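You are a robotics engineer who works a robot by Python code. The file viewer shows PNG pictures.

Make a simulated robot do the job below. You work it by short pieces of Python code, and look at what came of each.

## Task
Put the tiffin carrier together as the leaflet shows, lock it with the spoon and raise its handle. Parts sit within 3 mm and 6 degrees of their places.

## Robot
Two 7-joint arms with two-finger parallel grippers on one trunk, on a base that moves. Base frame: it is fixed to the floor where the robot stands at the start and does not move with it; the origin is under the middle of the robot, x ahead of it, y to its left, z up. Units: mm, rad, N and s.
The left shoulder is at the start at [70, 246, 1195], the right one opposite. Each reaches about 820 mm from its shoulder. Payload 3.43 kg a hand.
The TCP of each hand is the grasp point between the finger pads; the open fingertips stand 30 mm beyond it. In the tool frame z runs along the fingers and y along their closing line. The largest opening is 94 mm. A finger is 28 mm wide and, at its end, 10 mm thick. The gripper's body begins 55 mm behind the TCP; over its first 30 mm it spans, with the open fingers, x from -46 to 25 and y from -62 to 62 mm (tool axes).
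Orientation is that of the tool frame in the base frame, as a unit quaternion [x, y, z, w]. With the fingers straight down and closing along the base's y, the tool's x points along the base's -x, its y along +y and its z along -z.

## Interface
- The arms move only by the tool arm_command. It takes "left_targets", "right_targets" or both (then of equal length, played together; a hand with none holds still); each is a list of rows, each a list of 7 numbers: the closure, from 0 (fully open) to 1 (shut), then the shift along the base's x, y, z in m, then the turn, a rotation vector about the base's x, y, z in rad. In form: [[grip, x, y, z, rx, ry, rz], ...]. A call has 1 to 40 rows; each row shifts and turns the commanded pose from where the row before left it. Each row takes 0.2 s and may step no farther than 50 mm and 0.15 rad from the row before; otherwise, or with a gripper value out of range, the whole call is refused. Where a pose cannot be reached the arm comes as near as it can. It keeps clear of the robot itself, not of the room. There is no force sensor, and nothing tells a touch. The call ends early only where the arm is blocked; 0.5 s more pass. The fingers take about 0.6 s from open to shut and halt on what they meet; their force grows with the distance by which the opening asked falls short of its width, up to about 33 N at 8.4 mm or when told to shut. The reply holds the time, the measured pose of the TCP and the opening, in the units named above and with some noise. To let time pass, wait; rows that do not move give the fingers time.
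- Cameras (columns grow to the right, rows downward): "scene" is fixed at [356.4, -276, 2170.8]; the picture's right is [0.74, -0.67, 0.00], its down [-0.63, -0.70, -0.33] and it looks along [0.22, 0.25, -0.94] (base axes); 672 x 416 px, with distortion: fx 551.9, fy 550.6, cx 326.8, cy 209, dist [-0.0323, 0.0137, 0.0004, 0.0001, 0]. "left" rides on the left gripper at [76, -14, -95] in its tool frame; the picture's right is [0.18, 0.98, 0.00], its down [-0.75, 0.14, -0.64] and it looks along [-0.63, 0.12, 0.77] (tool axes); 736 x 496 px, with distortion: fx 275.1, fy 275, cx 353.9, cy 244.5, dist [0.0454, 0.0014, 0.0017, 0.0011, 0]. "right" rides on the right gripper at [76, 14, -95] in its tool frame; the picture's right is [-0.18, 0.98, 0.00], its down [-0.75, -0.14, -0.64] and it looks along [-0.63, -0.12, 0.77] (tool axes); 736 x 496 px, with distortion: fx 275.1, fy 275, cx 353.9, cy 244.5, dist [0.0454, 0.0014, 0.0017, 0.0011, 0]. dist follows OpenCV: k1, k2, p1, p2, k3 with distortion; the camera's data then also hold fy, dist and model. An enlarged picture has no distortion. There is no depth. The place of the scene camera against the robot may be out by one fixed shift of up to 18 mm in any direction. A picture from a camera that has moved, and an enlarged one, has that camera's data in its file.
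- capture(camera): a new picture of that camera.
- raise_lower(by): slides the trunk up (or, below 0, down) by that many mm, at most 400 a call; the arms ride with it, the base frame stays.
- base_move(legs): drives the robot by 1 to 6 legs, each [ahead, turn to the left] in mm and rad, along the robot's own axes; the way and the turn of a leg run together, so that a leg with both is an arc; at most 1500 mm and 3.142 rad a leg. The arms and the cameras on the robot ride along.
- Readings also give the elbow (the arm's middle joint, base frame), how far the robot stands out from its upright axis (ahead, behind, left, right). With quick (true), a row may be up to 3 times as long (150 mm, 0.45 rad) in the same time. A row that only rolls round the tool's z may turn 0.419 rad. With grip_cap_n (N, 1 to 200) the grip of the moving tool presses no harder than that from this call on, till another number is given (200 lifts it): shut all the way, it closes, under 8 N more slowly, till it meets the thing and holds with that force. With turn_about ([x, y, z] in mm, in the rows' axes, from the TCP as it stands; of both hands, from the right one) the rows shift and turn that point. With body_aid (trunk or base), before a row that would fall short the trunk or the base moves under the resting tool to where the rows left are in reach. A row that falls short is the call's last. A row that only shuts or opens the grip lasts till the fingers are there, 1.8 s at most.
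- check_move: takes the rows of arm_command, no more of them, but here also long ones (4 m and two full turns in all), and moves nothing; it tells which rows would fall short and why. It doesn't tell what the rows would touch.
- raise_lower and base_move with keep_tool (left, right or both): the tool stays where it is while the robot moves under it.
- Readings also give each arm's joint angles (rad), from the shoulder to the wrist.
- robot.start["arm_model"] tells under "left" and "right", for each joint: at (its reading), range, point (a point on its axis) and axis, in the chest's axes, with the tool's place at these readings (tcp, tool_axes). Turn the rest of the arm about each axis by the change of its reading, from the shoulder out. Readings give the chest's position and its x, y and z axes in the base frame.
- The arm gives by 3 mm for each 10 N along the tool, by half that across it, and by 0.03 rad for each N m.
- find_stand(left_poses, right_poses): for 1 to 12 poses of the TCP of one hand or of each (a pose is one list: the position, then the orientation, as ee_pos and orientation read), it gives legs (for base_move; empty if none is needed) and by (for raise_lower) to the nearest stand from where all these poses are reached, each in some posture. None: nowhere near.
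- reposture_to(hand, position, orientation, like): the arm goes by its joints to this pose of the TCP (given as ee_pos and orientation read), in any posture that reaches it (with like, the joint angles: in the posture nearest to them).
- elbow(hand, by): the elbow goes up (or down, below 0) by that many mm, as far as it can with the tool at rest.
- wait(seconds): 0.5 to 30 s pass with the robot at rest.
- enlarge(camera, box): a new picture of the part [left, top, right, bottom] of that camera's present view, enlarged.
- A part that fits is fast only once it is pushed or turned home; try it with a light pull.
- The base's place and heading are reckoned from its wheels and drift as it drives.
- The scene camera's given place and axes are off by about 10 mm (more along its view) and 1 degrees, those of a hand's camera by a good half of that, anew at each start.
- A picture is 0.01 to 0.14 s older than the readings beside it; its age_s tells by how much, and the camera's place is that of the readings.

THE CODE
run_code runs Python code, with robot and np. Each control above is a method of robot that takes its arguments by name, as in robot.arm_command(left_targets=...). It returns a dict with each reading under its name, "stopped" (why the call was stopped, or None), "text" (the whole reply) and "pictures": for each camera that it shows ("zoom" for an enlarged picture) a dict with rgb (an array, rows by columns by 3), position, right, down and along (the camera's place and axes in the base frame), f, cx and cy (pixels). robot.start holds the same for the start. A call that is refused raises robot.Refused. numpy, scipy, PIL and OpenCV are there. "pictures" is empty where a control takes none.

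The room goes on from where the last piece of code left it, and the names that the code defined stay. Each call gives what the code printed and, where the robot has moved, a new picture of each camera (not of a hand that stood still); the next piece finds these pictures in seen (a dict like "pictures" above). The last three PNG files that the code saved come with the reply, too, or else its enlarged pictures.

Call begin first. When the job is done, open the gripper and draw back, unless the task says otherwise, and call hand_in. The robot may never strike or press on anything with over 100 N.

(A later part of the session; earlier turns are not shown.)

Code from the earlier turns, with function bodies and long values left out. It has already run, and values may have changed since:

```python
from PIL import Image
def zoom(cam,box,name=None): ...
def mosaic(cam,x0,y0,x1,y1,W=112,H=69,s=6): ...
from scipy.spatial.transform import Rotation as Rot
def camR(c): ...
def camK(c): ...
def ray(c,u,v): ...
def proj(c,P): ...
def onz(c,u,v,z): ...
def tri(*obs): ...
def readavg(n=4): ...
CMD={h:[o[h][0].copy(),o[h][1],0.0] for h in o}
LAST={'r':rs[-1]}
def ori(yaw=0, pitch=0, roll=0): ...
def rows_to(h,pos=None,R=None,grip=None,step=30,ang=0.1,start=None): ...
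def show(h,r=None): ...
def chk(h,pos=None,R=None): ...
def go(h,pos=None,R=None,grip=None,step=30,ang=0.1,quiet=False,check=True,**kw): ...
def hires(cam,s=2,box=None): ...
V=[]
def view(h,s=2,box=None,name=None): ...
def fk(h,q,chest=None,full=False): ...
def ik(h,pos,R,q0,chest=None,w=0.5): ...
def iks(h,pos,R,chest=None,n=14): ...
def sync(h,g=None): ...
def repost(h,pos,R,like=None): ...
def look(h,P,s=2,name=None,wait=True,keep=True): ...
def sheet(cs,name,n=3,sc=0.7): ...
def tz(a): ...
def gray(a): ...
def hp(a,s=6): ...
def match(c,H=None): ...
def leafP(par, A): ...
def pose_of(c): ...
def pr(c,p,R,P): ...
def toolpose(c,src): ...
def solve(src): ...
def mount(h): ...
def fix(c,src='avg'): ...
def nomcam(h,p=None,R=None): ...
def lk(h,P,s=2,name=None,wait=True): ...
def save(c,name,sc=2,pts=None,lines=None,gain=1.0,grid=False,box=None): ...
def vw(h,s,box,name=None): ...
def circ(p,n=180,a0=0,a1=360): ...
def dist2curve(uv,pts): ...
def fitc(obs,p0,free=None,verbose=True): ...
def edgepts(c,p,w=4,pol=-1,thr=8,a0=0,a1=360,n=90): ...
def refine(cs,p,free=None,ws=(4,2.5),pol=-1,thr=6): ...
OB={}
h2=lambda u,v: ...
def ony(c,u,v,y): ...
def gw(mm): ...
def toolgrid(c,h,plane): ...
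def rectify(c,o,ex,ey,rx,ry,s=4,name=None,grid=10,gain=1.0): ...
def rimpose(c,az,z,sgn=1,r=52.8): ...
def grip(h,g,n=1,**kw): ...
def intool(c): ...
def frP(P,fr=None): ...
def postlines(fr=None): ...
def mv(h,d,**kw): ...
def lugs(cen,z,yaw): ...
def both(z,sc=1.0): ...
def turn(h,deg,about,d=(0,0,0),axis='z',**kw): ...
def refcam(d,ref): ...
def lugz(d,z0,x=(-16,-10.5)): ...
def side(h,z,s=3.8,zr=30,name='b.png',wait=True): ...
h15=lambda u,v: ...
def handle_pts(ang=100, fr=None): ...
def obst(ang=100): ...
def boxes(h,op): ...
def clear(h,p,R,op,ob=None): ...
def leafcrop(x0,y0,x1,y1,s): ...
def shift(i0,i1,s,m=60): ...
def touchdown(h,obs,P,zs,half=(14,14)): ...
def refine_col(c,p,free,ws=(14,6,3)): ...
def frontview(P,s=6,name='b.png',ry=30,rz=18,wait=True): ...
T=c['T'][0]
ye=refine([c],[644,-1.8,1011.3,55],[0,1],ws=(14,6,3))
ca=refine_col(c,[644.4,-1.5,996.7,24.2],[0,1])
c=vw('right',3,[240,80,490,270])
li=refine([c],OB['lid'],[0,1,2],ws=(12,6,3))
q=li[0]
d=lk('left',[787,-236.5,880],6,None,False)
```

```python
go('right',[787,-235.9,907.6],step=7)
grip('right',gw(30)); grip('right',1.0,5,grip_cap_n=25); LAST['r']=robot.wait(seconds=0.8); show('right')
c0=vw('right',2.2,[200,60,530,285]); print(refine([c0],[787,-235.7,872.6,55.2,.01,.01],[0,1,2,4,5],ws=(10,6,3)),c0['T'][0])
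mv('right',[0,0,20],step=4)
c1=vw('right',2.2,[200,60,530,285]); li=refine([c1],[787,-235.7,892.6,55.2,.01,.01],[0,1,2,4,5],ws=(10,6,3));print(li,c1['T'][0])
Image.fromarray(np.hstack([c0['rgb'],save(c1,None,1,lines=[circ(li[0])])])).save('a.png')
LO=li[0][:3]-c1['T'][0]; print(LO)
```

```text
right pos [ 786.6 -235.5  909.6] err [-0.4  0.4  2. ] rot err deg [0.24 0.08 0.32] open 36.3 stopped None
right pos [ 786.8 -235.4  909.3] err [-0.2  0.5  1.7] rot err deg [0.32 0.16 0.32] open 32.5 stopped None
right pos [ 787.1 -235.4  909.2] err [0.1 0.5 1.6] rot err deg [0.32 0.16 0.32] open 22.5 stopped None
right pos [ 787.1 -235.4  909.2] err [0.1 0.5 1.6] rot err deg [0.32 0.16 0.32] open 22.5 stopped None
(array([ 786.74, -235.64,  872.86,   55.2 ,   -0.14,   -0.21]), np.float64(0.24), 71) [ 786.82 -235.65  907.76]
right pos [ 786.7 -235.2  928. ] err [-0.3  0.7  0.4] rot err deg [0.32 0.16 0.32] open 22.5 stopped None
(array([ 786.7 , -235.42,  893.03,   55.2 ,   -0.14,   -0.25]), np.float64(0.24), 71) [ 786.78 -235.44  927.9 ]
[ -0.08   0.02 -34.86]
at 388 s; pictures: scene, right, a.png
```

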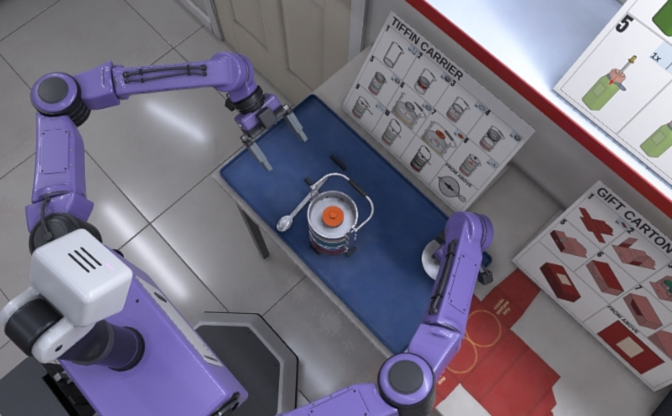

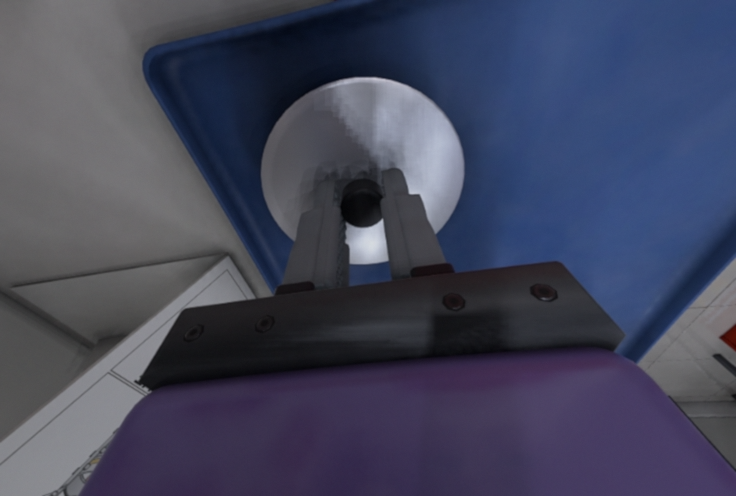

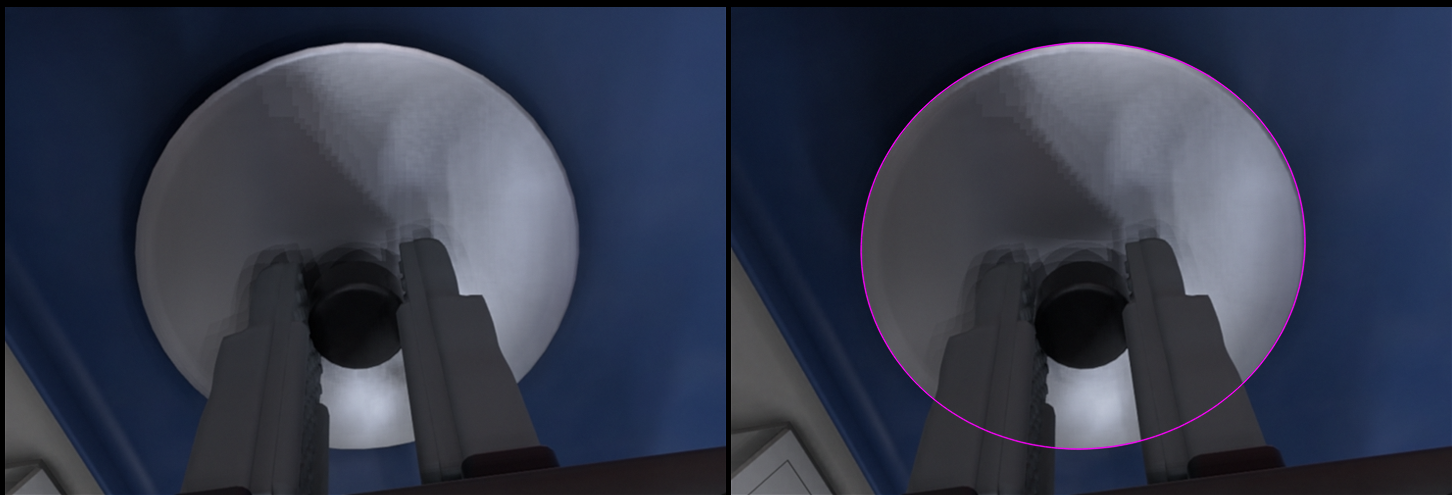

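```python
go('right',[760,-230,1135],step=22,quiet=True)
go('right',[644.2,-1.6,1135],step=20)
mv('right',[0,0,-22],step=8)
c=vw('right',2.5,[200,40,530,285]); T=c['T'][0]; print(T)
save(c,'a.png',1.5,lines=[circ([*(T+LO),55.2])]+postlines()+[circ([644.1,-1.1,1011.3,55],60,200,340)])
```

```text
right pos [ 645.3   -1.5 1135. ] err [1.1 0.1 0. ] rot err deg [0.24 0.08 0.32] open 22.5 stopped None
right pos [ 644.1   -0.5 1113.3] err [-0.1  1.1  0.3] rot err deg [0.24 0.08 0.32] open 22.5 stopped None
[ 644.3    -0.83 1113.14]
at 395 s; pictures: scene, right, a.png
```

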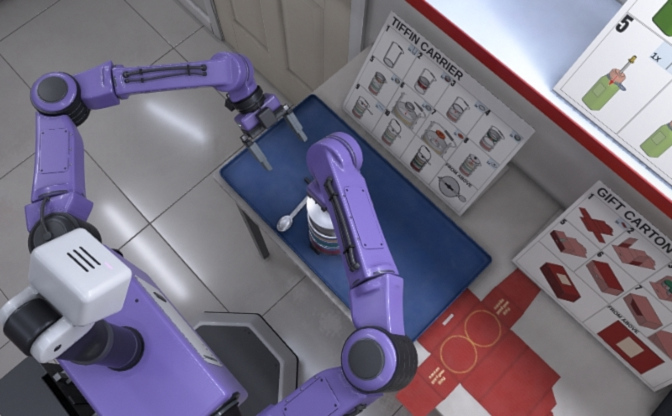

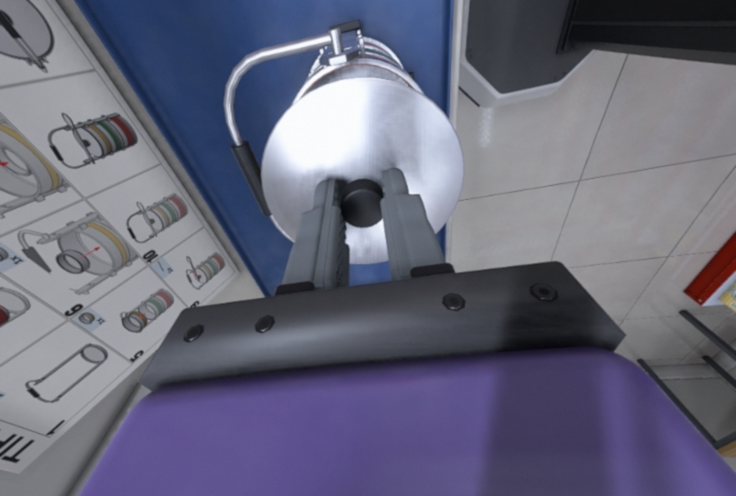

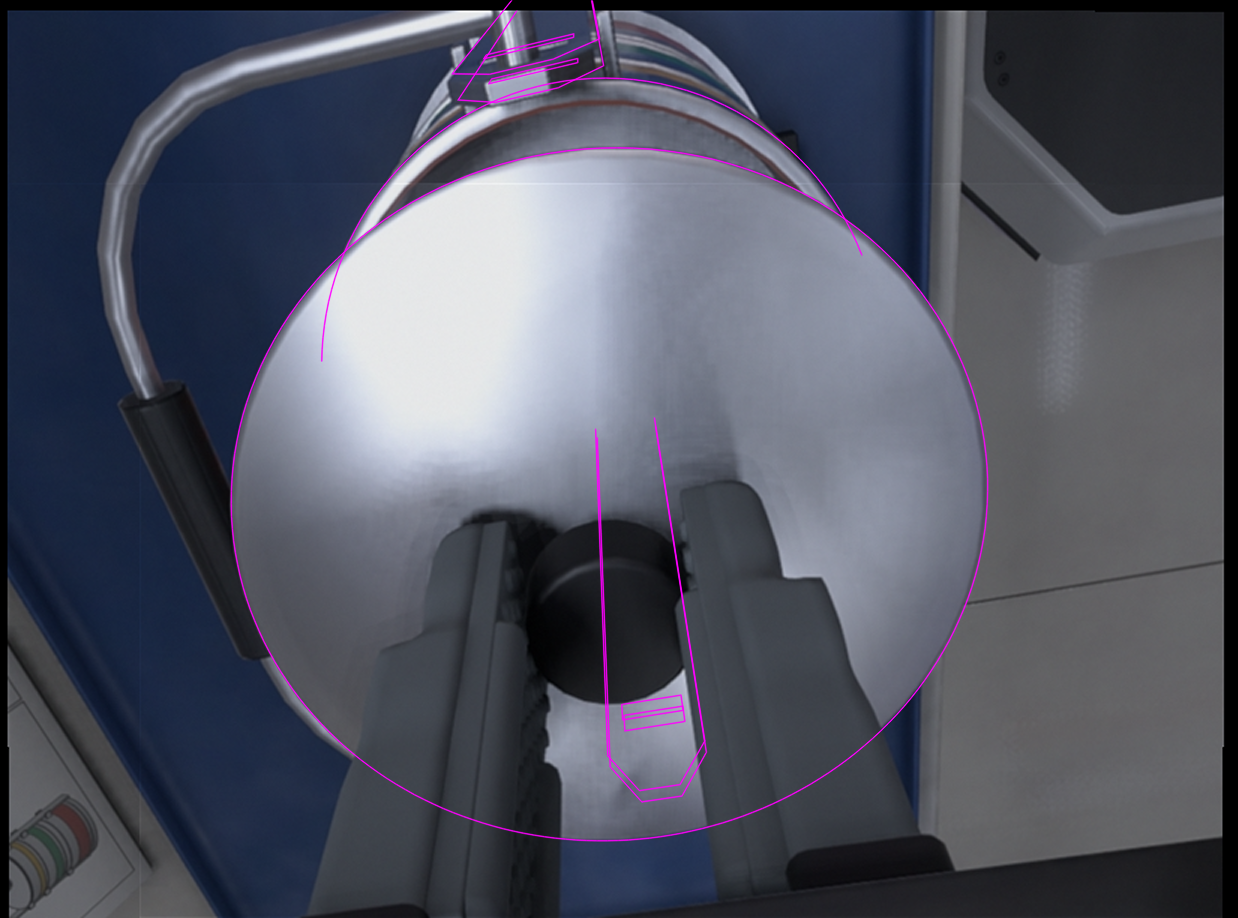

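```python
go('right',[644.1,-2.0,1057.5],step=6)
d=side('left',1015,zr=25)
c=vw('right',2.5,[200,40,530,285]); T=c['T'][0]; print(T)
save(c,'a.png',1.5,lines=[circ([*(T+LO),55.2],60,200,340)]+[circ([644.1,-1.1,1011.3,55],60,200,340)])
```

```text
right pos [ 644.6   -0.8 1058.6] err [0.5 1.2 1.1] rot err deg [0.24 0.08 0.32] open 22.5 stopped None
[ 644.19   -1.26 1057.98]
at 399 s; pictures: scene, right, b.png, a.png
```

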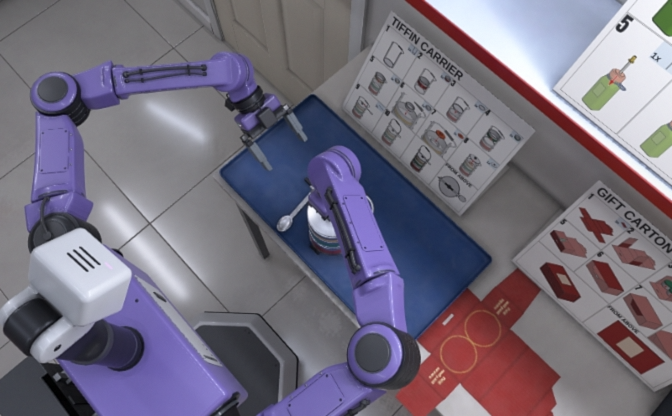

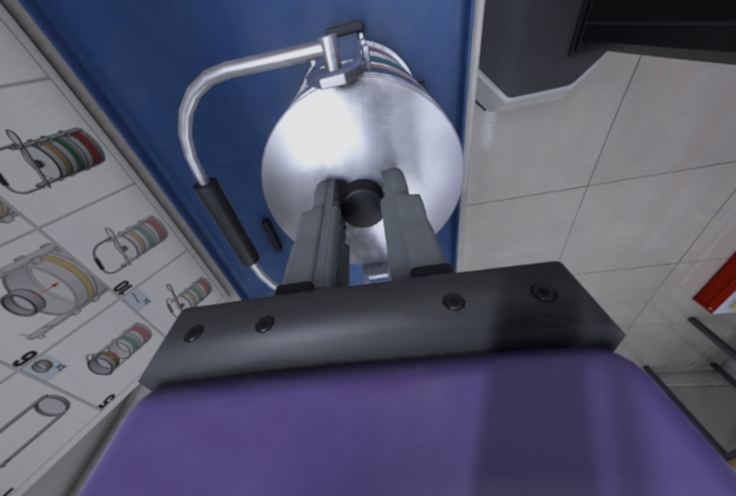

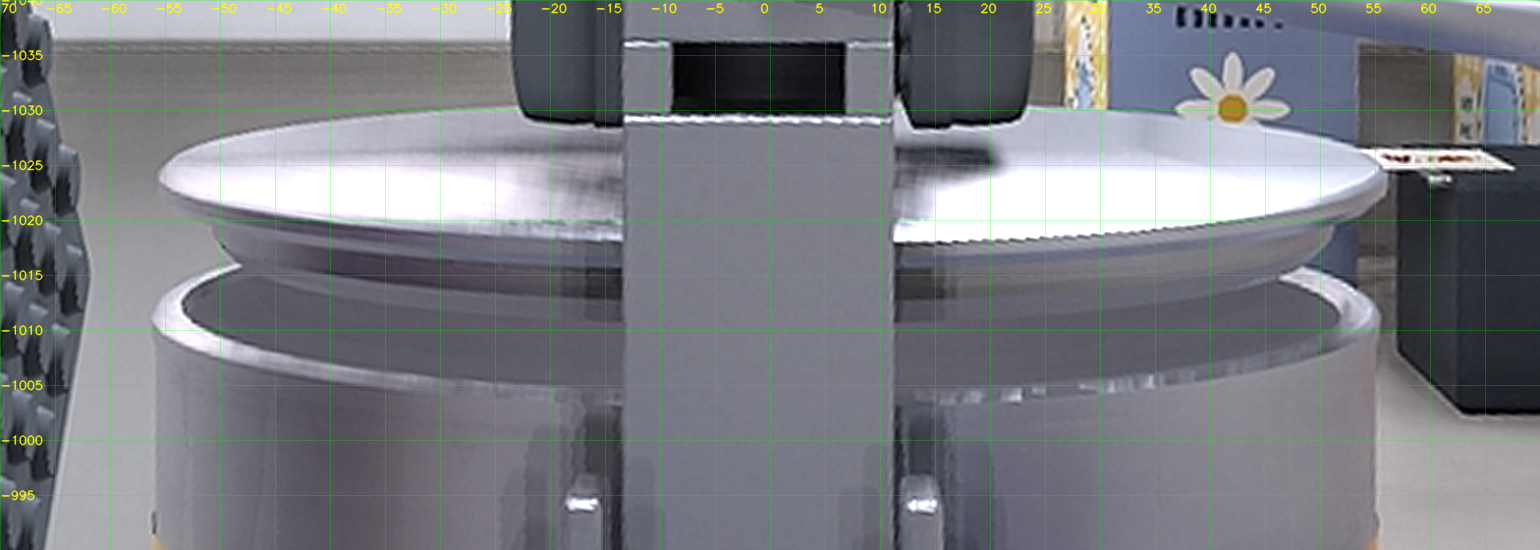

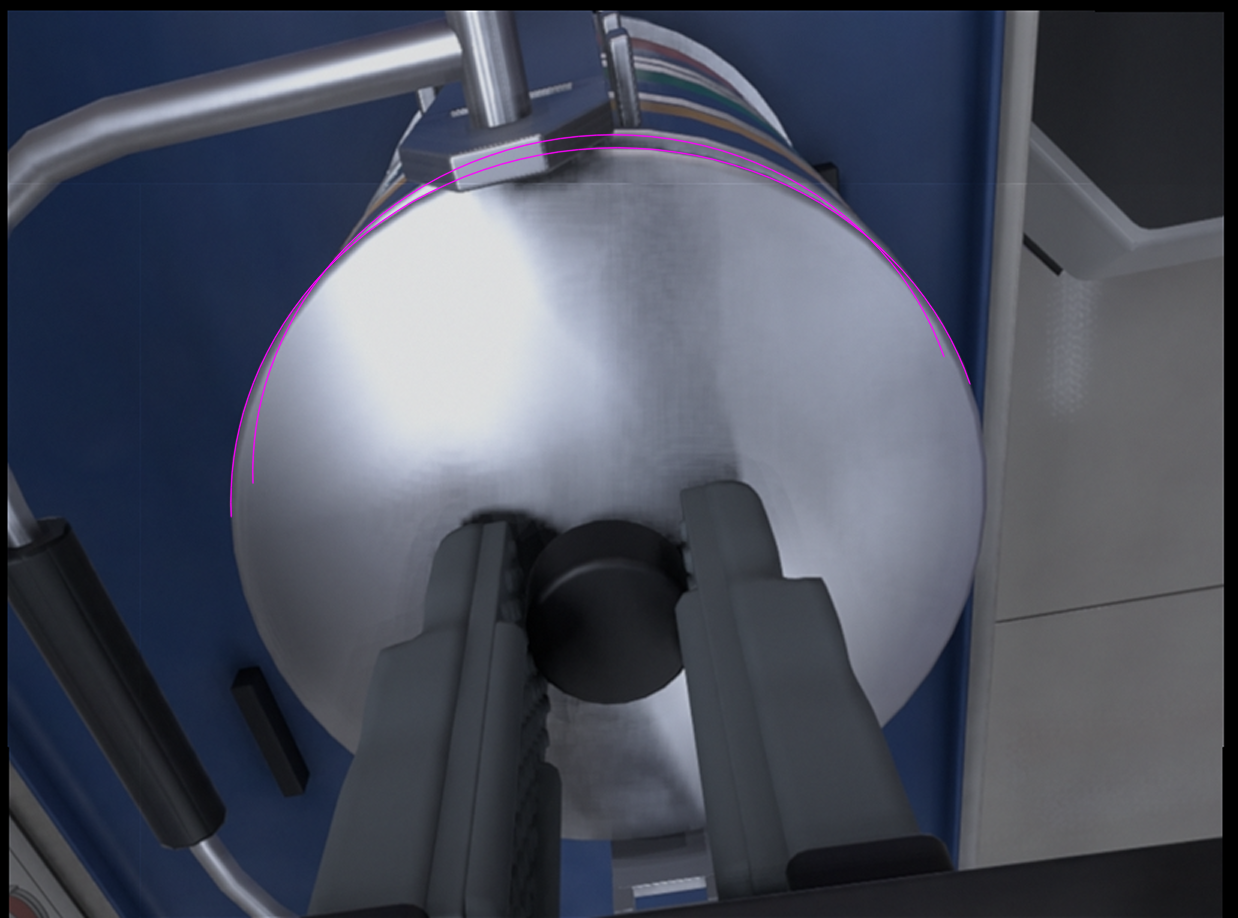

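```python
mv('right',[-0.6,-0.4,-2],step=2,quiet=True)
mv('right',[0,0,-7.3],step=1.5)
d=side('left',1015,zr=25)
```

```text
right pos [ 641.9   -1.1 1049. ] err [-1.6  1.3  0.8] rot err deg [0.24 0.08 0.32] open 22.5 stopped None
at 402 s; pictures: scene, right, b.png
```

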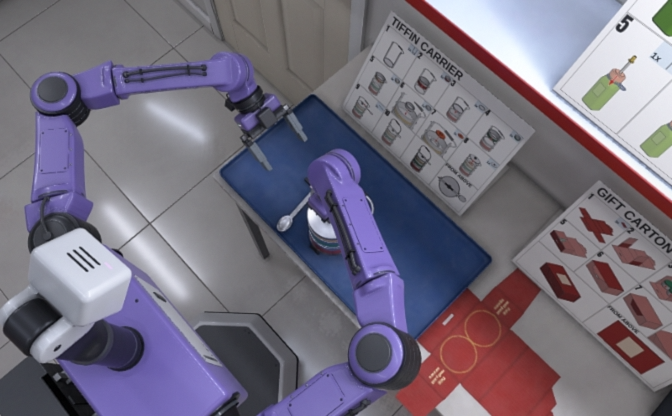

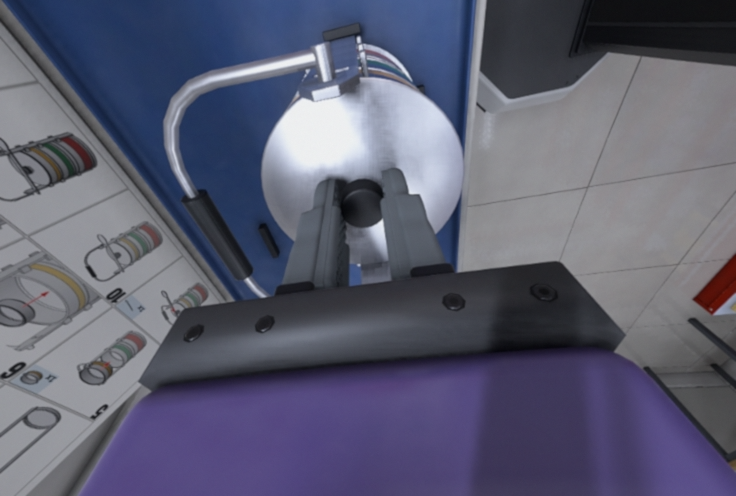

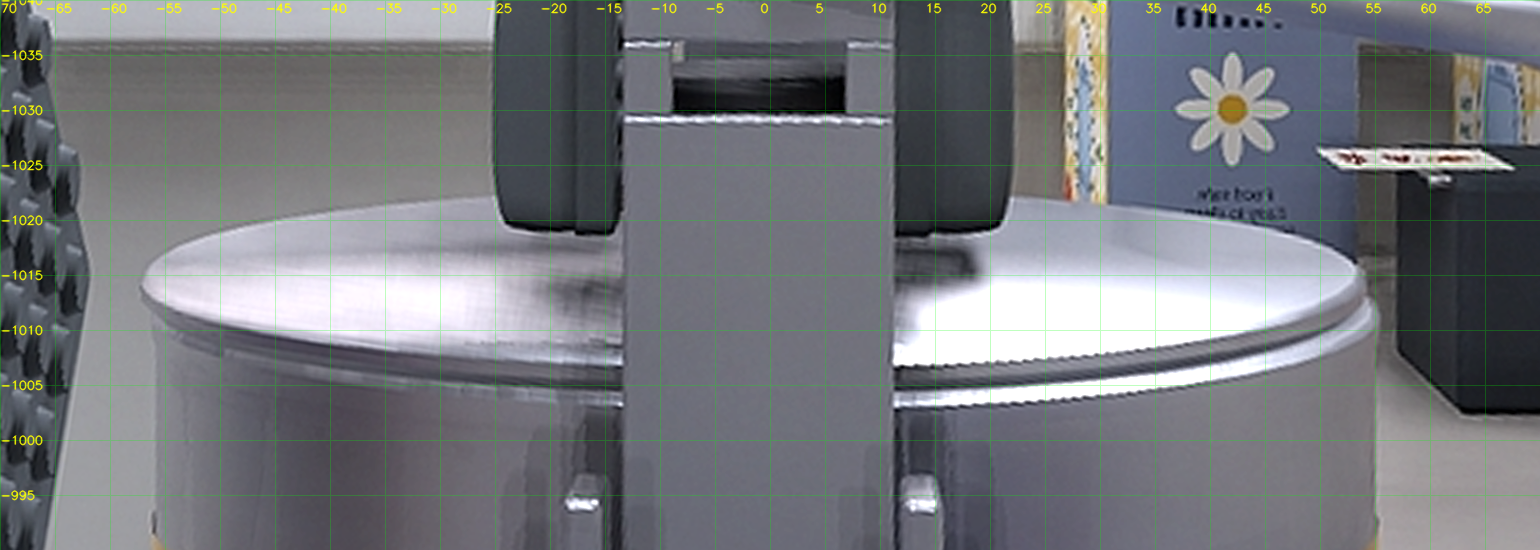

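```python
mv('right',[0.9,0,-0.1],step=2)
d=side('left',1015,zr=25,name='a.png')
grip('right',gw(34),4)
mv('right',[0,0,45],step=8)
d=side('left',1015,zr=25)
c=vw('right',3,[230,50,500,260]); li=refine([c],[644.1,-1.3,1014.2,55.2,.01,.01],[0,1,2,4,5],ws=(10,6,3));print(li)
```

```text
right pos [ 644.7   -1.5 1049.9] err [0.3 0.9 1.8] rot err deg [0.32 0.16 0.32] open 22.5 stopped None
right pos [ 644.9   -1.3 1049.8] err [0.5 1.1 1.7] rot err deg [0.32 0.16 0.32] open 33.5 stopped None
right pos [ 643.3   -0.5 1093.1] err [-1.1  1.9 -0. ] rot err deg [0.32 0.16 0.32] open 33.5 stopped None
(array([ 643.58,   -1.44, 1013.28,   55.2 ,   -0.74,   -1.3 ]), np.float64(0.91), 70)
at 407 s; pictures: scene, right, a.png, b.png
```

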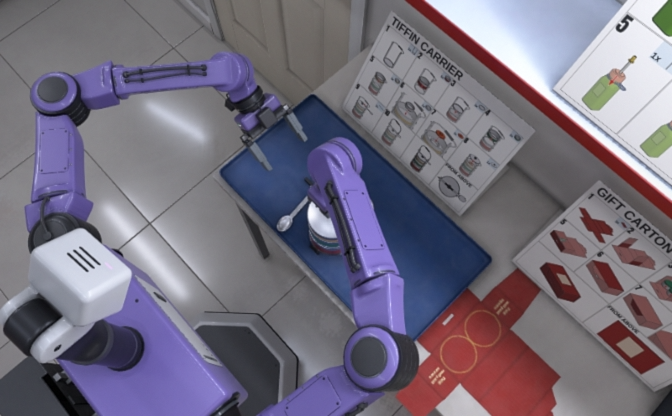

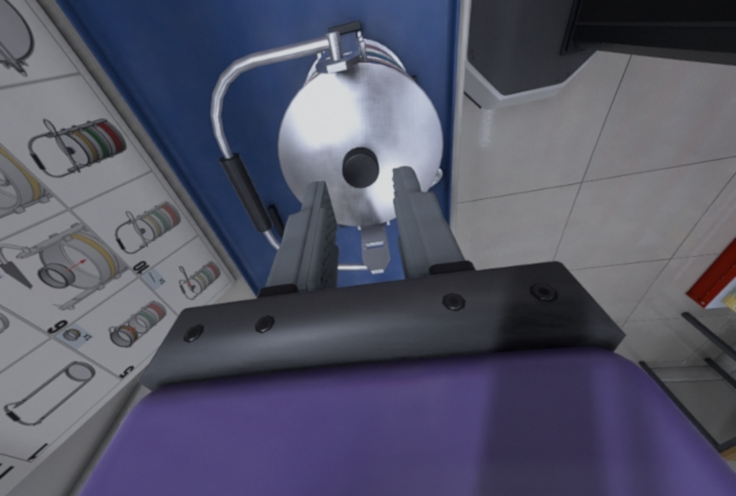

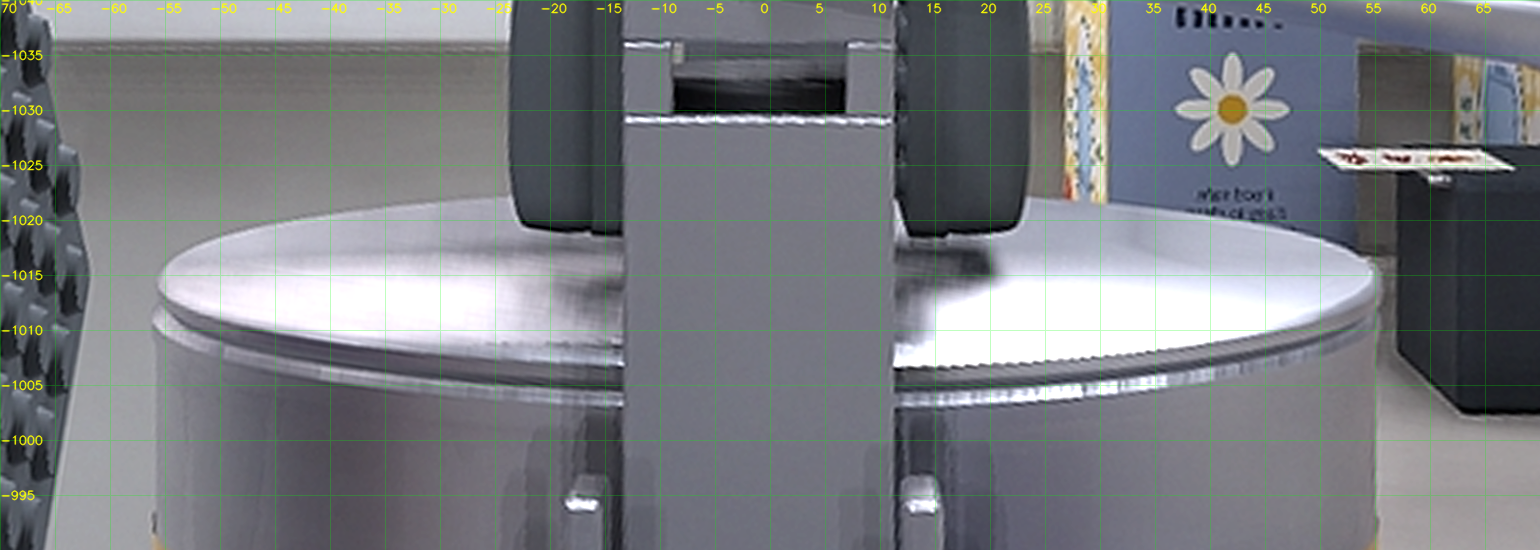

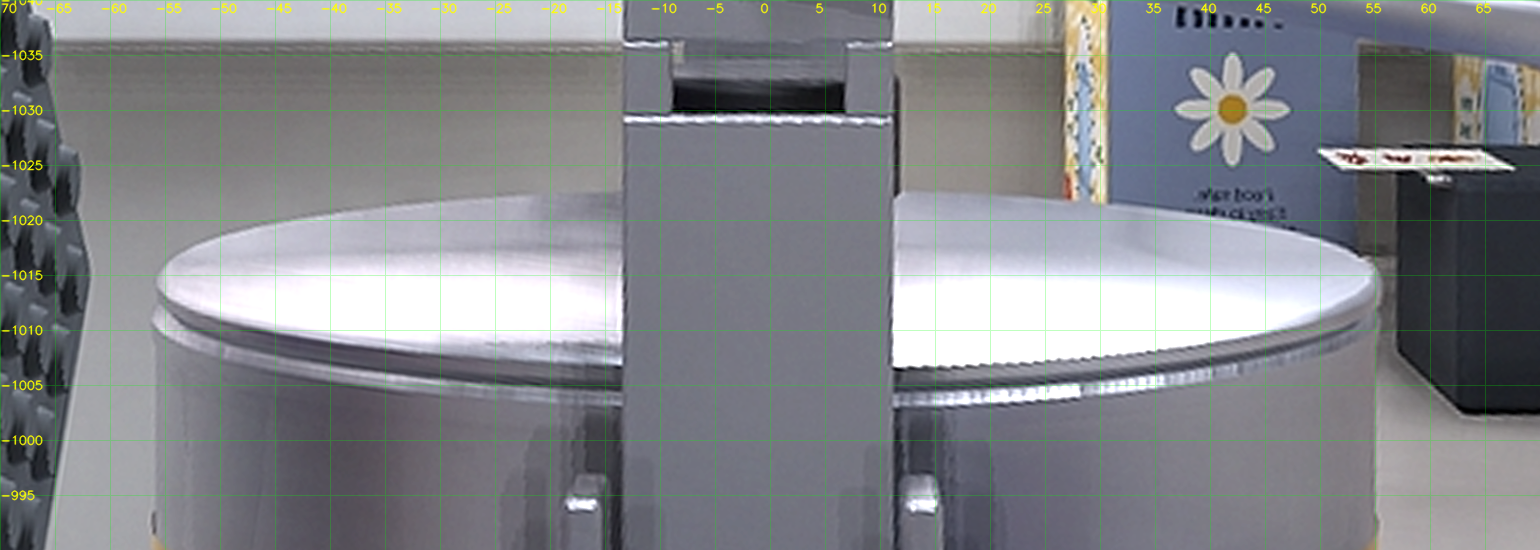

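```python
go('right',[644,-2,1130],step=15,quiet=True)
go('right',[640,-220,1130],quiet=True)
def obst2(ang=100):
    P,r=obst(ang); a=np.radians(np.arange(0,360,8))
    Q=frP([[55*np.cos(t),55*np.sin(t),z] for t in a for z in np.arange(870,1016,8.)])
    Lg=frP([[x,y,z] for x in(-13,13) for y in(-62,62) for z in(910,919,961,971,996,1006)])
    K=frP([[11*np.cos(t),11*np.sin(t),1033] for t in a])
    return np.vstack([P,Q,Lg,K]),np.r_[r,np.zeros(len(Q)),np.full(len(Lg),1.5),np.full(len(K),1)]
O2=obst2()
tipP=np.array([734.9,111.6,884.3]);neckP=np.array([596.8,97.0,870.8])
s=(tipP-neckP)/np.linalg.norm(tipP-neckP)
def frame_from(x,zhint):
    x=x/np.linalg.norm(x); z=np.array(zhint,float); z=z-x*(x@z); z/=np.linalg.norm(z); return Rot.from_matrix(np.c_[x,np.cross(z,x),z])
Rsp=frame_from(s,[0,0,-1])
for a in(105,112,117):
    g=neckP+s*a; p=g-Rsp.apply([0,0,22.5])
    print(a,g,p,[clear('left',p+[0,dy,dz],Rsp,20,O2) for dy,dz in((0,0),(0,15),(10,30),(30,60),(50,100),(60,150))],ik('left',p,Rsp,[1.5,0.2,1.4,1.0,-1,-1.7,-1.8]))
RH=Rot.from_matrix(np.c_[[-1,0,0],[0,0,1],[0,1,0]])
print(LAST['r']['right_joint angles'])
for p in([644,-107,1036],[644,-260,1036],[600,-260,1100]):
    print(p)
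    for q in iks('right',p,RH): print('   ',q)
```

```text
105 [700.73 107.99 880.96] [698.56 107.76 903.35] [(np.float64(-1.8), 'wrist'), (np.float64(1.7), 'ring'), (np.float64(1.3), 'body'), (np.float64(16.7), 'body'), (np.float64(37.9), 'body'), (np.float64(71.8), 'F+')] (array([ 1.69,  0.44,  1.12,  1.48, -1.13, -1.34, -1.64]), np.float64(0.0004367821587342418), np.float64(0.8460794808043701))
112 [707.66 108.72 881.64] [705.49 108.49 904.03] [(np.float64(-1.3), 'wrist'), (np.float64(2.4), 'ring'), (np.float64(1.3), 'body'), (np.float64(17.4), 'body'), (np.float64(38.9), 'body'), (np.float64(73.0), 'F+')] (array([ 1.7 ,  0.43,  1.1 ,  1.45, -1.11, -1.33, -1.67]), np.float64(0.0008093125970288264), np.float64(0.8277344375411722))
117 [712.61 109.24 882.12] [710.44 109.01 904.52] [(np.float64(1.3), 'wrist'), (np.float64(2.8), 'ring'), (np.float64(1.3), 'body'), (np.float64(17.9), 'body'), (np.float64(39.8), 'body'), (np.float64(74.0), 'F+')] (array([ 1.69,  0.42,  1.11,  1.42, -1.11, -1.34, -1.68]), np.float64(0.0002671599196570518), np.float64(0.8240734740940381))
[2.183, 0.843, 1.162, 1.737, -0.548, -1.916, -0.143]
[644, -107, 1036]
    (array([ 1.22,  1.01,  1.57,  1.66,  0.29, -1.08, -0.06]), np.float64(0.8504489210936603), array([ 377.22, -475.58, 1134.17]))
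    (array([ 1.85,  0.84,  0.73,  1.66,  0.95, -1.21, -0.43]), np.float64(0.8503485233924448), array([ 416.11, -447.58, 1231.16]))
    (array([ 2.13,  0.28,  0.08,  1.66, -2.39,  1.77,  1.51]), np.float64(0.4695277795428847), array([ 462.27, -323.59, 1317.08]))
    (array([ 2.06,  0.57,  0.35,  1.66, -2.57,  1.46,  1.75]), np.float64(0.29582320137007345), array([ 442.83, -393.81, 1286.81]))
    (array([0.96, 0.99, 1.9 , 1.66, 2.63, 1.09, 2.65]), np.float64(0.2366915216283778), array([ 364.7 , -472.37, 1099.12]))
[644, -260, 1036]
    (array([ 1.57,  1.17,  1.11,  1.46,  0.65, -1.58, -0.  ]), np.float64(1.055287969650551), array([ 346.27, -502.2 , 1182.03]))
    (array([ 1.82,  1.09,  0.75,  1.46,  0.84, -1.62, -0.1 ]), np.float64(1.055283702773937), array([ 361.35, -493.39, 1211.84]))
    (array([1.07, 1.2 , 1.76, 1.46, 2.61, 1.57, 2.37]), np.float64(0.2547746186961022), array([ 328.56, -504.78, 1137.2 ]))
    (array([ 2.1 ,  0.48, -0.12,  1.46, -2.79,  2.15,  1.4 ]), np.float64(0.07244778215972758), array([ 444.62, -383.42, 1297.81]))
[600, -260, 1100]
    (array([ 1.76,  1.4 ,  1.09,  1.73,  0.52, -1.49,  0.13]), np.float64(0.7817316166663439), array([ 287.54, -525.94, 1196.39]))
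    (array([1.38, 1.41, 1.52, 1.73, 2.72, 1.49, 2.47]), np.float64(0.14304216943053571), array([ 282.91, -526.75, 1179.42]))
    (array([ 2.41,  0.51, -0.24,  1.73, -2.83,  2.09,  1.44]), np.float64(0.03162869524634626), array([ 397.39, -393.15, 1361.63]))
    (array([-1.12,  1.78, -2.35,  1.73,  2.86,  1.5 ,  2.34]), np.float64(5.870859354217828e-13), array([ 292.29, -524.07, 1212.13]))
at 410 s; pictures: scene, right
```

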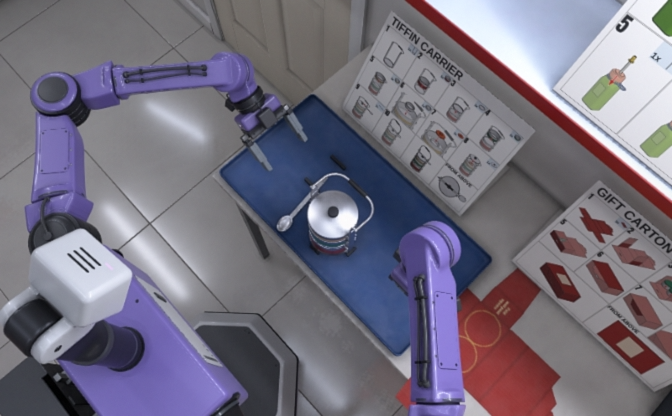

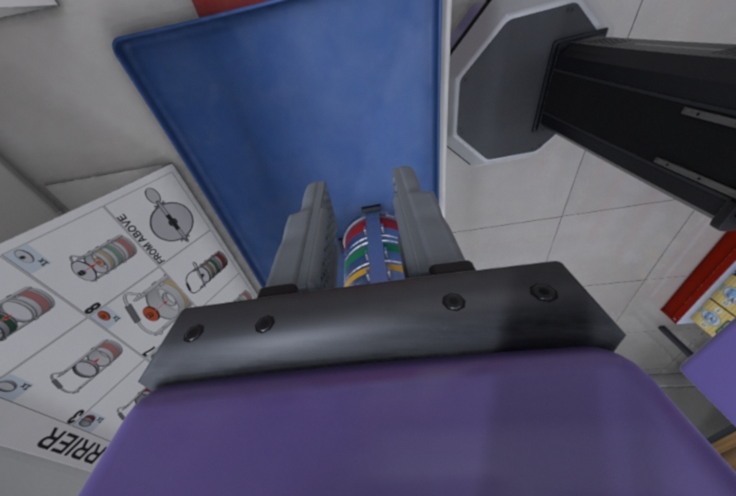

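```python
def spoonpose(neck,tip,a=117,lean=15,depth=9):
    s=(tip-neck)/np.linalg.norm(tip-neck); sh=np.array([s[0],s[1],0]);sh/=np.linalg.norm(sh); t=np.radians(lean)
    R=frame_from(sh*np.cos(t)-np.array([0,0,1])*np.sin(t),[0,0,-1]); g=neck+s*a
    return g-R.apply([0,0,29.3-depth]),R
p,R=spoonpose(neckP,tipP)
print(p,p+R.apply([[14,0,29.3],[-14,0,29.3]]),[clear('left',p+[0,dy,dz],R,20,O2) for dy,dz in((0,0),(0,15),(0,30),(10,45),(30,60),(50,100),(60,150))],ik('left',p,R,[1.5,0.2,1.4,1.0,-1,-1.7,-1.8]))
go('left',[680,230,1060],ori(-120,10),grip=gw(22),quiet=True)
go('left',p+[0,110,110],R,quiet=True)
go('left',p+[0,40,50],R,step=15,quiet=True)
go('left',p+[0,0,28],R,step=10); print(LAST['r']['left_joint angles'],LAST['r']['left_elbow'])
c=vw('left',3.5,[260,110,470,340]); save(c,'a.png',1.5,pts=[[tipP,neckP]],lines=[np.array([neckP,tipP])])
pt,Rt=c['T']
rectify(c,neckP,s,Rsp.apply([0,-1,0]),(40,160),(-25,25),12,'b.png',5,1.0)
```

```text
[717.83 109.8  901.73] [[723.74 110.42 869.8 ]
 [696.84 107.58 877.05]] [(np.float64(22.8), 'ring'), (np.float64(18.0), 'body'), (np.float64(12.8), 'body'), (np.float64(16.2), 'body'), (np.float64(29.7), 'body'), (np.float64(48.8), 'body'), (np.float64(76.4), 'F+')] (array([ 1.57,  0.24,  1.18,  0.95, -0.62, -1.74, -1.88]), np.float64(0.0015600184678696899), np.float64(0.6430762068957667))
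left pos [720.5 110.5 926.4] err [ 2.67  0.7  -3.33] rot err deg [-0.03 -0.04 -0.13] open 21.6 stopped None
[1.538, 0.288, 1.386, 0.977, -0.681, -1.922, -1.749] [495.3, 297.7, 1167.9]
at 419 s; pictures: scene, left, a.png, b.png
```

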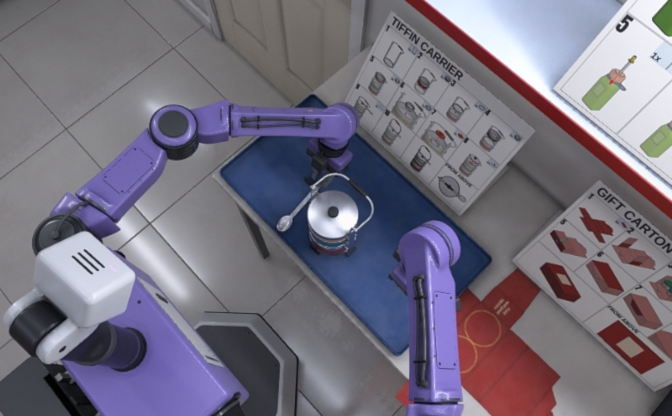

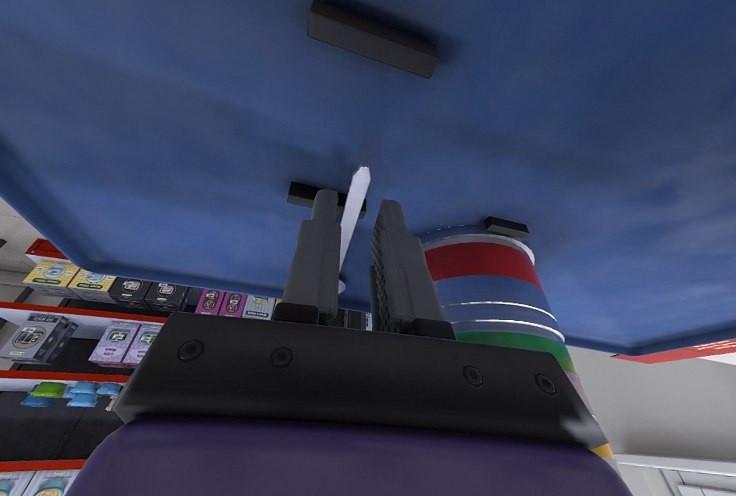

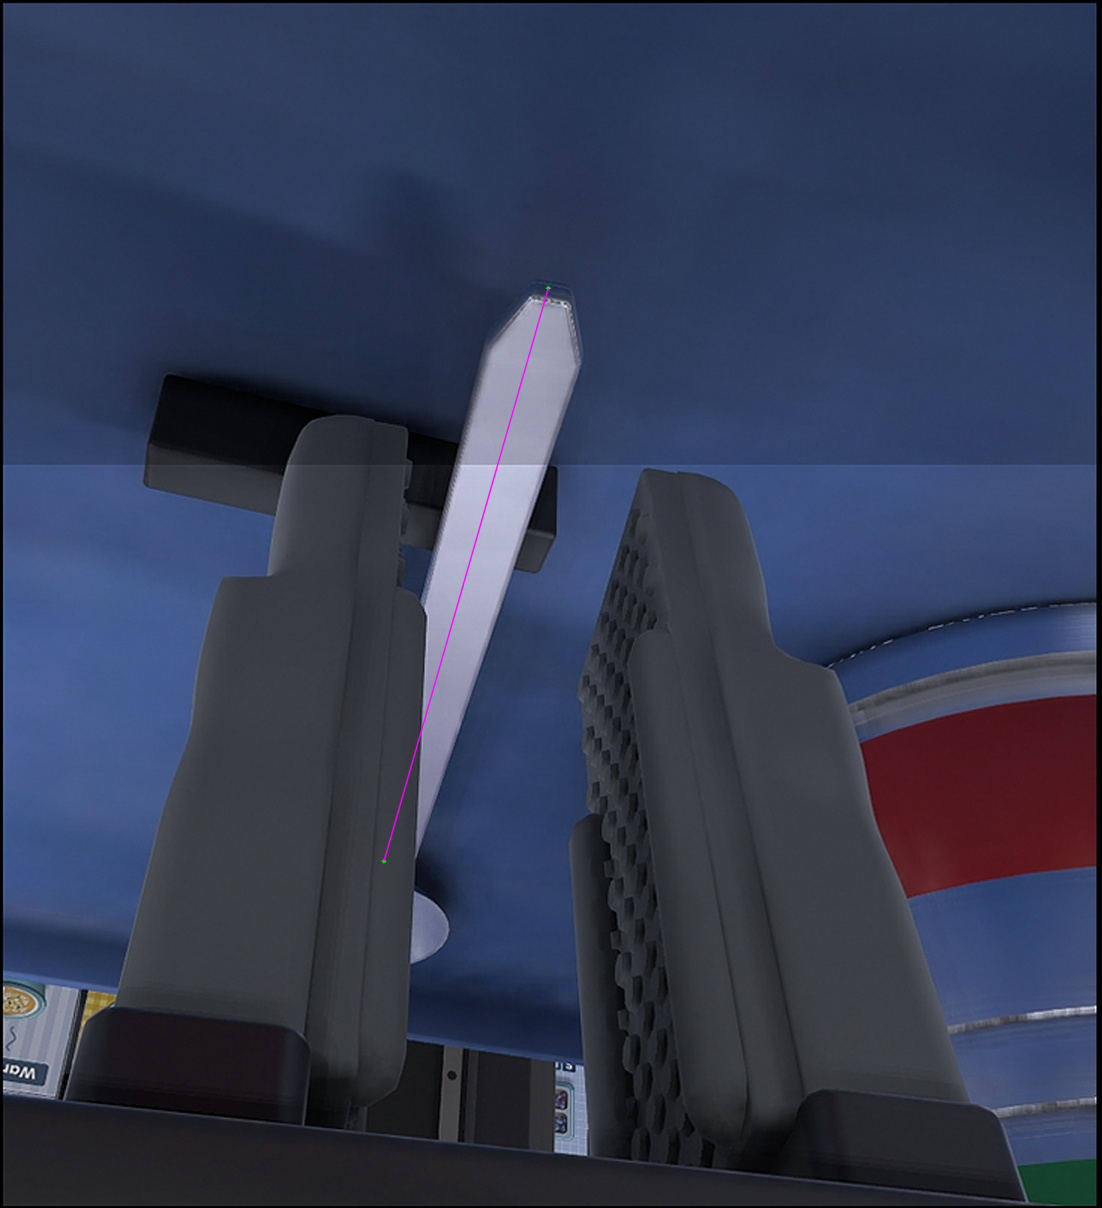

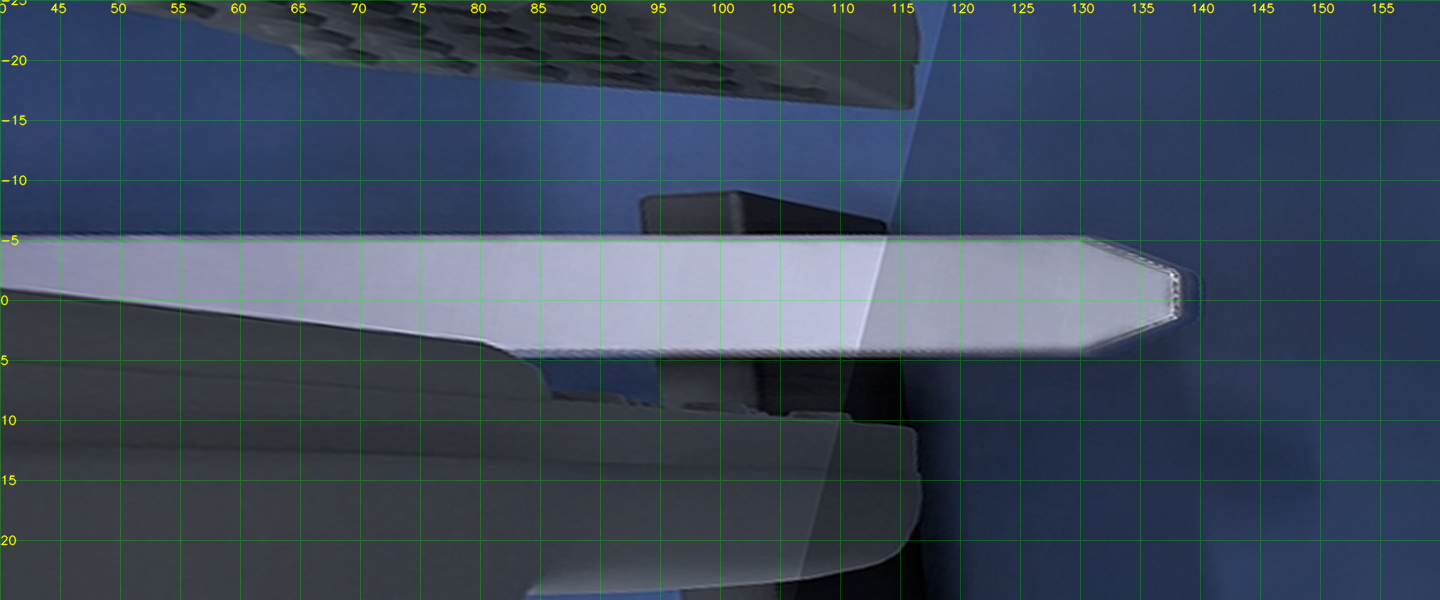

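```python
for h in('left','right'):
    last=None
    for v in [v for v in V if v['cam']==h][-45:]:
        if last is not None and np.allclose(last,v['cp']): continue
        last=v['cp']; print(h,v['cp'],'cam',toolpose(v,'cam')[0]-v['cp'],'read',v['tp']-v['cp'])
print(LAST['r']['chest position'],LAST['r']['robot x, y, heading'],LAST['r']['trunk travel left (down, up)'])
```

```text
left [589.81  -3.77 978.5 ] cam [ 0.98  1.63 -0.41] read [ 1.49  1.47 -0.1 ]
left [ 660.  190. 1100.] cam [ 3.52 -0.12 -2.45] read [2.6 1.5 0.5]
left [660. 190. 990.] cam [ 1.33  0.38 -2.53] read [ 1.7  1.  -0.4]
left [782.8 181.1 975. ] cam [ 1.47 -0.21 -0.1 ] read [0.5 0.6 1.5]
left [781.7  180.01 939.2 ] cam [ 1.77  0.63 -1.34] read [2.2  2.59 0.3 ]
left [781.7  180.01 914.2 ] cam [ 1.29  0.97 -0.13] read [0.9  1.39 1.8 ]
left [781.7  180.01 934.2 ] cam [ 1.18  0.14 -2.17] read [ 0.7   1.39 -0.7 ]
left [ 589.8   -3.7 1120. ] cam [2.11 1.67 0.07] read [1.9 2.  0.4]
left [ 589.5   -3.7 1084.5] cam [ 0.88  1.21 -0.38] read [1.2 0.1 0.4]
left [ 589.82   -4.71 1060.5 ] cam [ 0.32 -0.97 -2.51] read [3.18 1.71 0.1 ]
left [589.82  -4.11 990.  ] cam [ 2.03  0.61 -0.28] read [3.48 0.81 1.7 ]
left [ 589.52   -4.11 1030.9 ] cam [ 2.4   0.36 -1.48] read [1.88 1.61 1.2 ]
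left [775.16  86.94 965.  ] cam [ 2.8   0.27 -1.17] read [ 2.54  0.86 -0.8 ]
left [771.15  75.69 913.5 ] cam [ 1.57  0.97 -1.33] read [0.85 0.21 0.7 ]
left [773.15  78.69 933.5 ] cam [ 0.28  1.55 -2.81] read [ 1.05  1.41 -0.9 ]
left [ 611.7   39.6 1116. ] cam [ 1.45  1.61 -2.42] read [ 1.6  1.4 -0.3]
left [ 611.1   39.2 1088. ] cam [ 1.59  1.29 -2.4 ] read [ 2.7  0.3 -0.1]
left [ 611.66   39.81 1064.  ] cam [ 0.94  0.49 -1.47] read [ 1.44  1.09 -0.2 ]
left [ 610.96   39.81 1069.9 ] cam [ 1.13  0.14 -2.19] read [ 1.14  1.09 -0.6 ]
left [ 770.   90. 1150.] cam [ 2.61 -0.93 -1.96] read [ 2.1  0.  -1.8]
left [ 780.   70. 1140.] cam [ 2.32 -0.98 -2.72] read [1.8 1.  0. ]
left [ 660.  190. 1110.] cam [ 2.52 -0.11 -2.23] read [ 1.9  1.6 -0.7]
left [813.  140.2 930. ] cam [ 1.61 -0.17 -1.63] read [ 1.8  1.7 -0.7]
left [813.06 140.09 915.78] cam [ 0.8  -0.93 -2.63] read [ 2.64  0.91 -2.58]
left [812.95 140.64 903.24] cam [ 1.44 -0.79 -3.11] read [ 2.55 -0.44 -2.74]
left [812.95 140.64 923.24] cam [ 0.61  0.52 -2.25] read [ 1.45  1.86 -1.94]
left [ 643.    -2.5 1075. ] cam [ 1.26 -0.23 -3.93] read [ 0.1  1.7 -0.8]
left [ 643.6   -1.9 1035.5] cam [ 1.73 -0.57 -3.41] read [ 2.2  0.7 -0.2]
left [ 642.9   -0.9 1030.3] cam [ 1.62  0.61 -2.95] read [ 1.9  1.8 -1.1]
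left [ 642.7   -1.3 1075.3] cam [ 2.24 -0.23 -3.83] read [ 0.8  1.2 -2.2]
left [ 660.  190. 1050.] cam [ 0.64 -0.34 -1.89] read [ 1.5  2.3 -1.3]
left [717.83 109.8  929.73] cam [ 2.24  0.96 -3.22] read [ 2.67  0.6  -3.23]
right [ 560. -190. 1200.] cam [-1.23 -0.16 -0.62] read [-0.6  1.3  0.7]
right [ 653. -170. 1135.] cam [ 0.42  0.49 -1.51] read [ 0.2  0.2 -0.7]
right [ 653. -160.  990.] cam [ 0.11 -0.48 -0.98] read [ 0.3  0.4 -0.2]
right [ 759.49 -130.24  950.  ] cam [-0.45 -1.23 -0.77] read [0.41 0.94 0.5 ]
right [ 759.71 -129.61  903.3 ] cam [ 2.23  0.1  -0.31] read [-0.21  0.41  0.4 ]
right [ 759.71 -129.61  923.3 ] cam [ 1.68 -0.75 -0.56] read [ 1.19 -0.59 -0.6 ]
right [ 591.     -2.96 1110.  ] cam [-0.18 -0.41 -0.07] read [-0.4   0.36 -0.2 ]
right [591.    -2.96 970.  ] cam [-0.52  0.51 -1.12] read [-1.3   0.36  0.1 ]
right [ 591.7    -2.96 1003.5 ] cam [-0.14 -0.13 -0.05] read [ 0.7  -0.04 -0.3 ]
right [ 653. -170. 1135.] cam [-1.51 -0.32 -0.1 ] read [ 0.2  0.  -0.4]
right [ 653. -160.  990.] cam [ 0.02 -0.94 -1.02] read [-1.1 -1.5 -0.5]
right [ 653. -170. 1135.] cam [-0.64  0.27 -2.69] read [-0.6  0.1  0.2]
right [ 653. -160. 1030.] cam [-0.33 -0.56 -1.37] read [-0.1 -0.1 -1.2]
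right [ 625.7 -153.   935. ] cam [-1.15  0.64 -0.08] read [ 0.  -0.3  0.5]
right [ 625.7 -153.2  898.5] cam [-1.1  -0.04 -0.72] read [-0.5 -0.1  0.1]
right [ 625.7 -153.2  923.5] cam [-0.09 -1.09 -2.31] read [ 0.1  0.2 -0.8]
right [ 644.    -2.5 1035. ] cam [-0.57  0.52 -0.56] read [ 0.  -0.1  1. ]
right [ 644.2   -1.2 1051.9] cam [ 0.49  0.28 -0.96] read [-0.2  0.   0.8]
right [ 653. -170. 1135.] cam [ 0.34 -1.07  0.39] read [0.5 0.7 1. ]
right [ 520.  -25. 1120.] cam [-1.09 -1.    1.76] read [-1.1 -0.9  1. ]
right [ 787.  -236.5  940. ] cam [-0.51 -0.13  1.02] read [ 0.5 -0.1  1.5]
right [ 787.  -235.9  907.6] cam [-0.63  0.25 -1.11] read [0.1 0.5 1.6]
right [ 787.  -235.9  927.6] cam [-0.35  0.68  0.59] read [-0.3  0.7  0.3]
right [ 644.2   -1.6 1113. ] cam [0.3  1.32 0.01] read [0.  1.  0.4]
right [ 644.1   -2.  1057.5] cam [0.07 0.91 0.14] read [0.2 1.3 1.3]
right [ 644.4   -2.4 1093.1] cam [-1.12  0.83 -0.31] read [-1.   1.8 -0.3]
[140.0, 1.4, 1182.3] [139.8, 0.4, 0.0] [-763.0, 77.0]
at 419 s; pictures: none, as the robot has not moved
```

```python
CMD['left'][0]=CMD['left'][0]+[1.2,0.1,-2.1]
p,R=spoonpose(neckP+[0,-0.4,0],tipP+[0,-0.4,0],a=118,depth=8.5)
go('left',p-[0.8,0.3,-0.3],R,step=5)
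c0=lk('left',tipP-[15,0,0],4)
grip('left',gw(15)); grip('left',1.0,5,grip_cap_n=30); LAST['r']=robot.wait(seconds=1.0); show('left')
c1=lk('left',tipP-[15,0,0],4)
mv('left',[0,6,22],step=4)
c2=lk('left',tipP+[-15,6,22],4)
sheet([c0,c1,c2],'a.png',3,0.7)
lk('scene',[650,105,890],5,'b.png',False);
```

```text
left pos [719.7 110.4 902.9] err [1.55 1.19 0.29] rot err deg [-0.14 -0.05 -0.12] open 21.6 stopped None
left pos [719.8 109.7 902.2] err [ 1.65  0.49 -0.41] rot err deg [-0.14 -0.05 -0.12] open 14.6 stopped None
left pos [719.9 109.6 902.2] err [ 1.75  0.39 -0.41] rot err deg [-0.03 -0.04 -0.13] open 8.9 stopped None
left pos [719.9 109.6 902.2] err [ 1.75  0.39 -0.41] rot err deg [-0.03 -0.04 -0.13] open 8.9 stopped None
left pos [720.3 115.1 925.4] err [ 2.15 -0.11  0.79] rot err deg [-0.14 -0.16 -0.12] open 8.9 stopped None
at 427 s; pictures: scene, left, a.png, b.png
```

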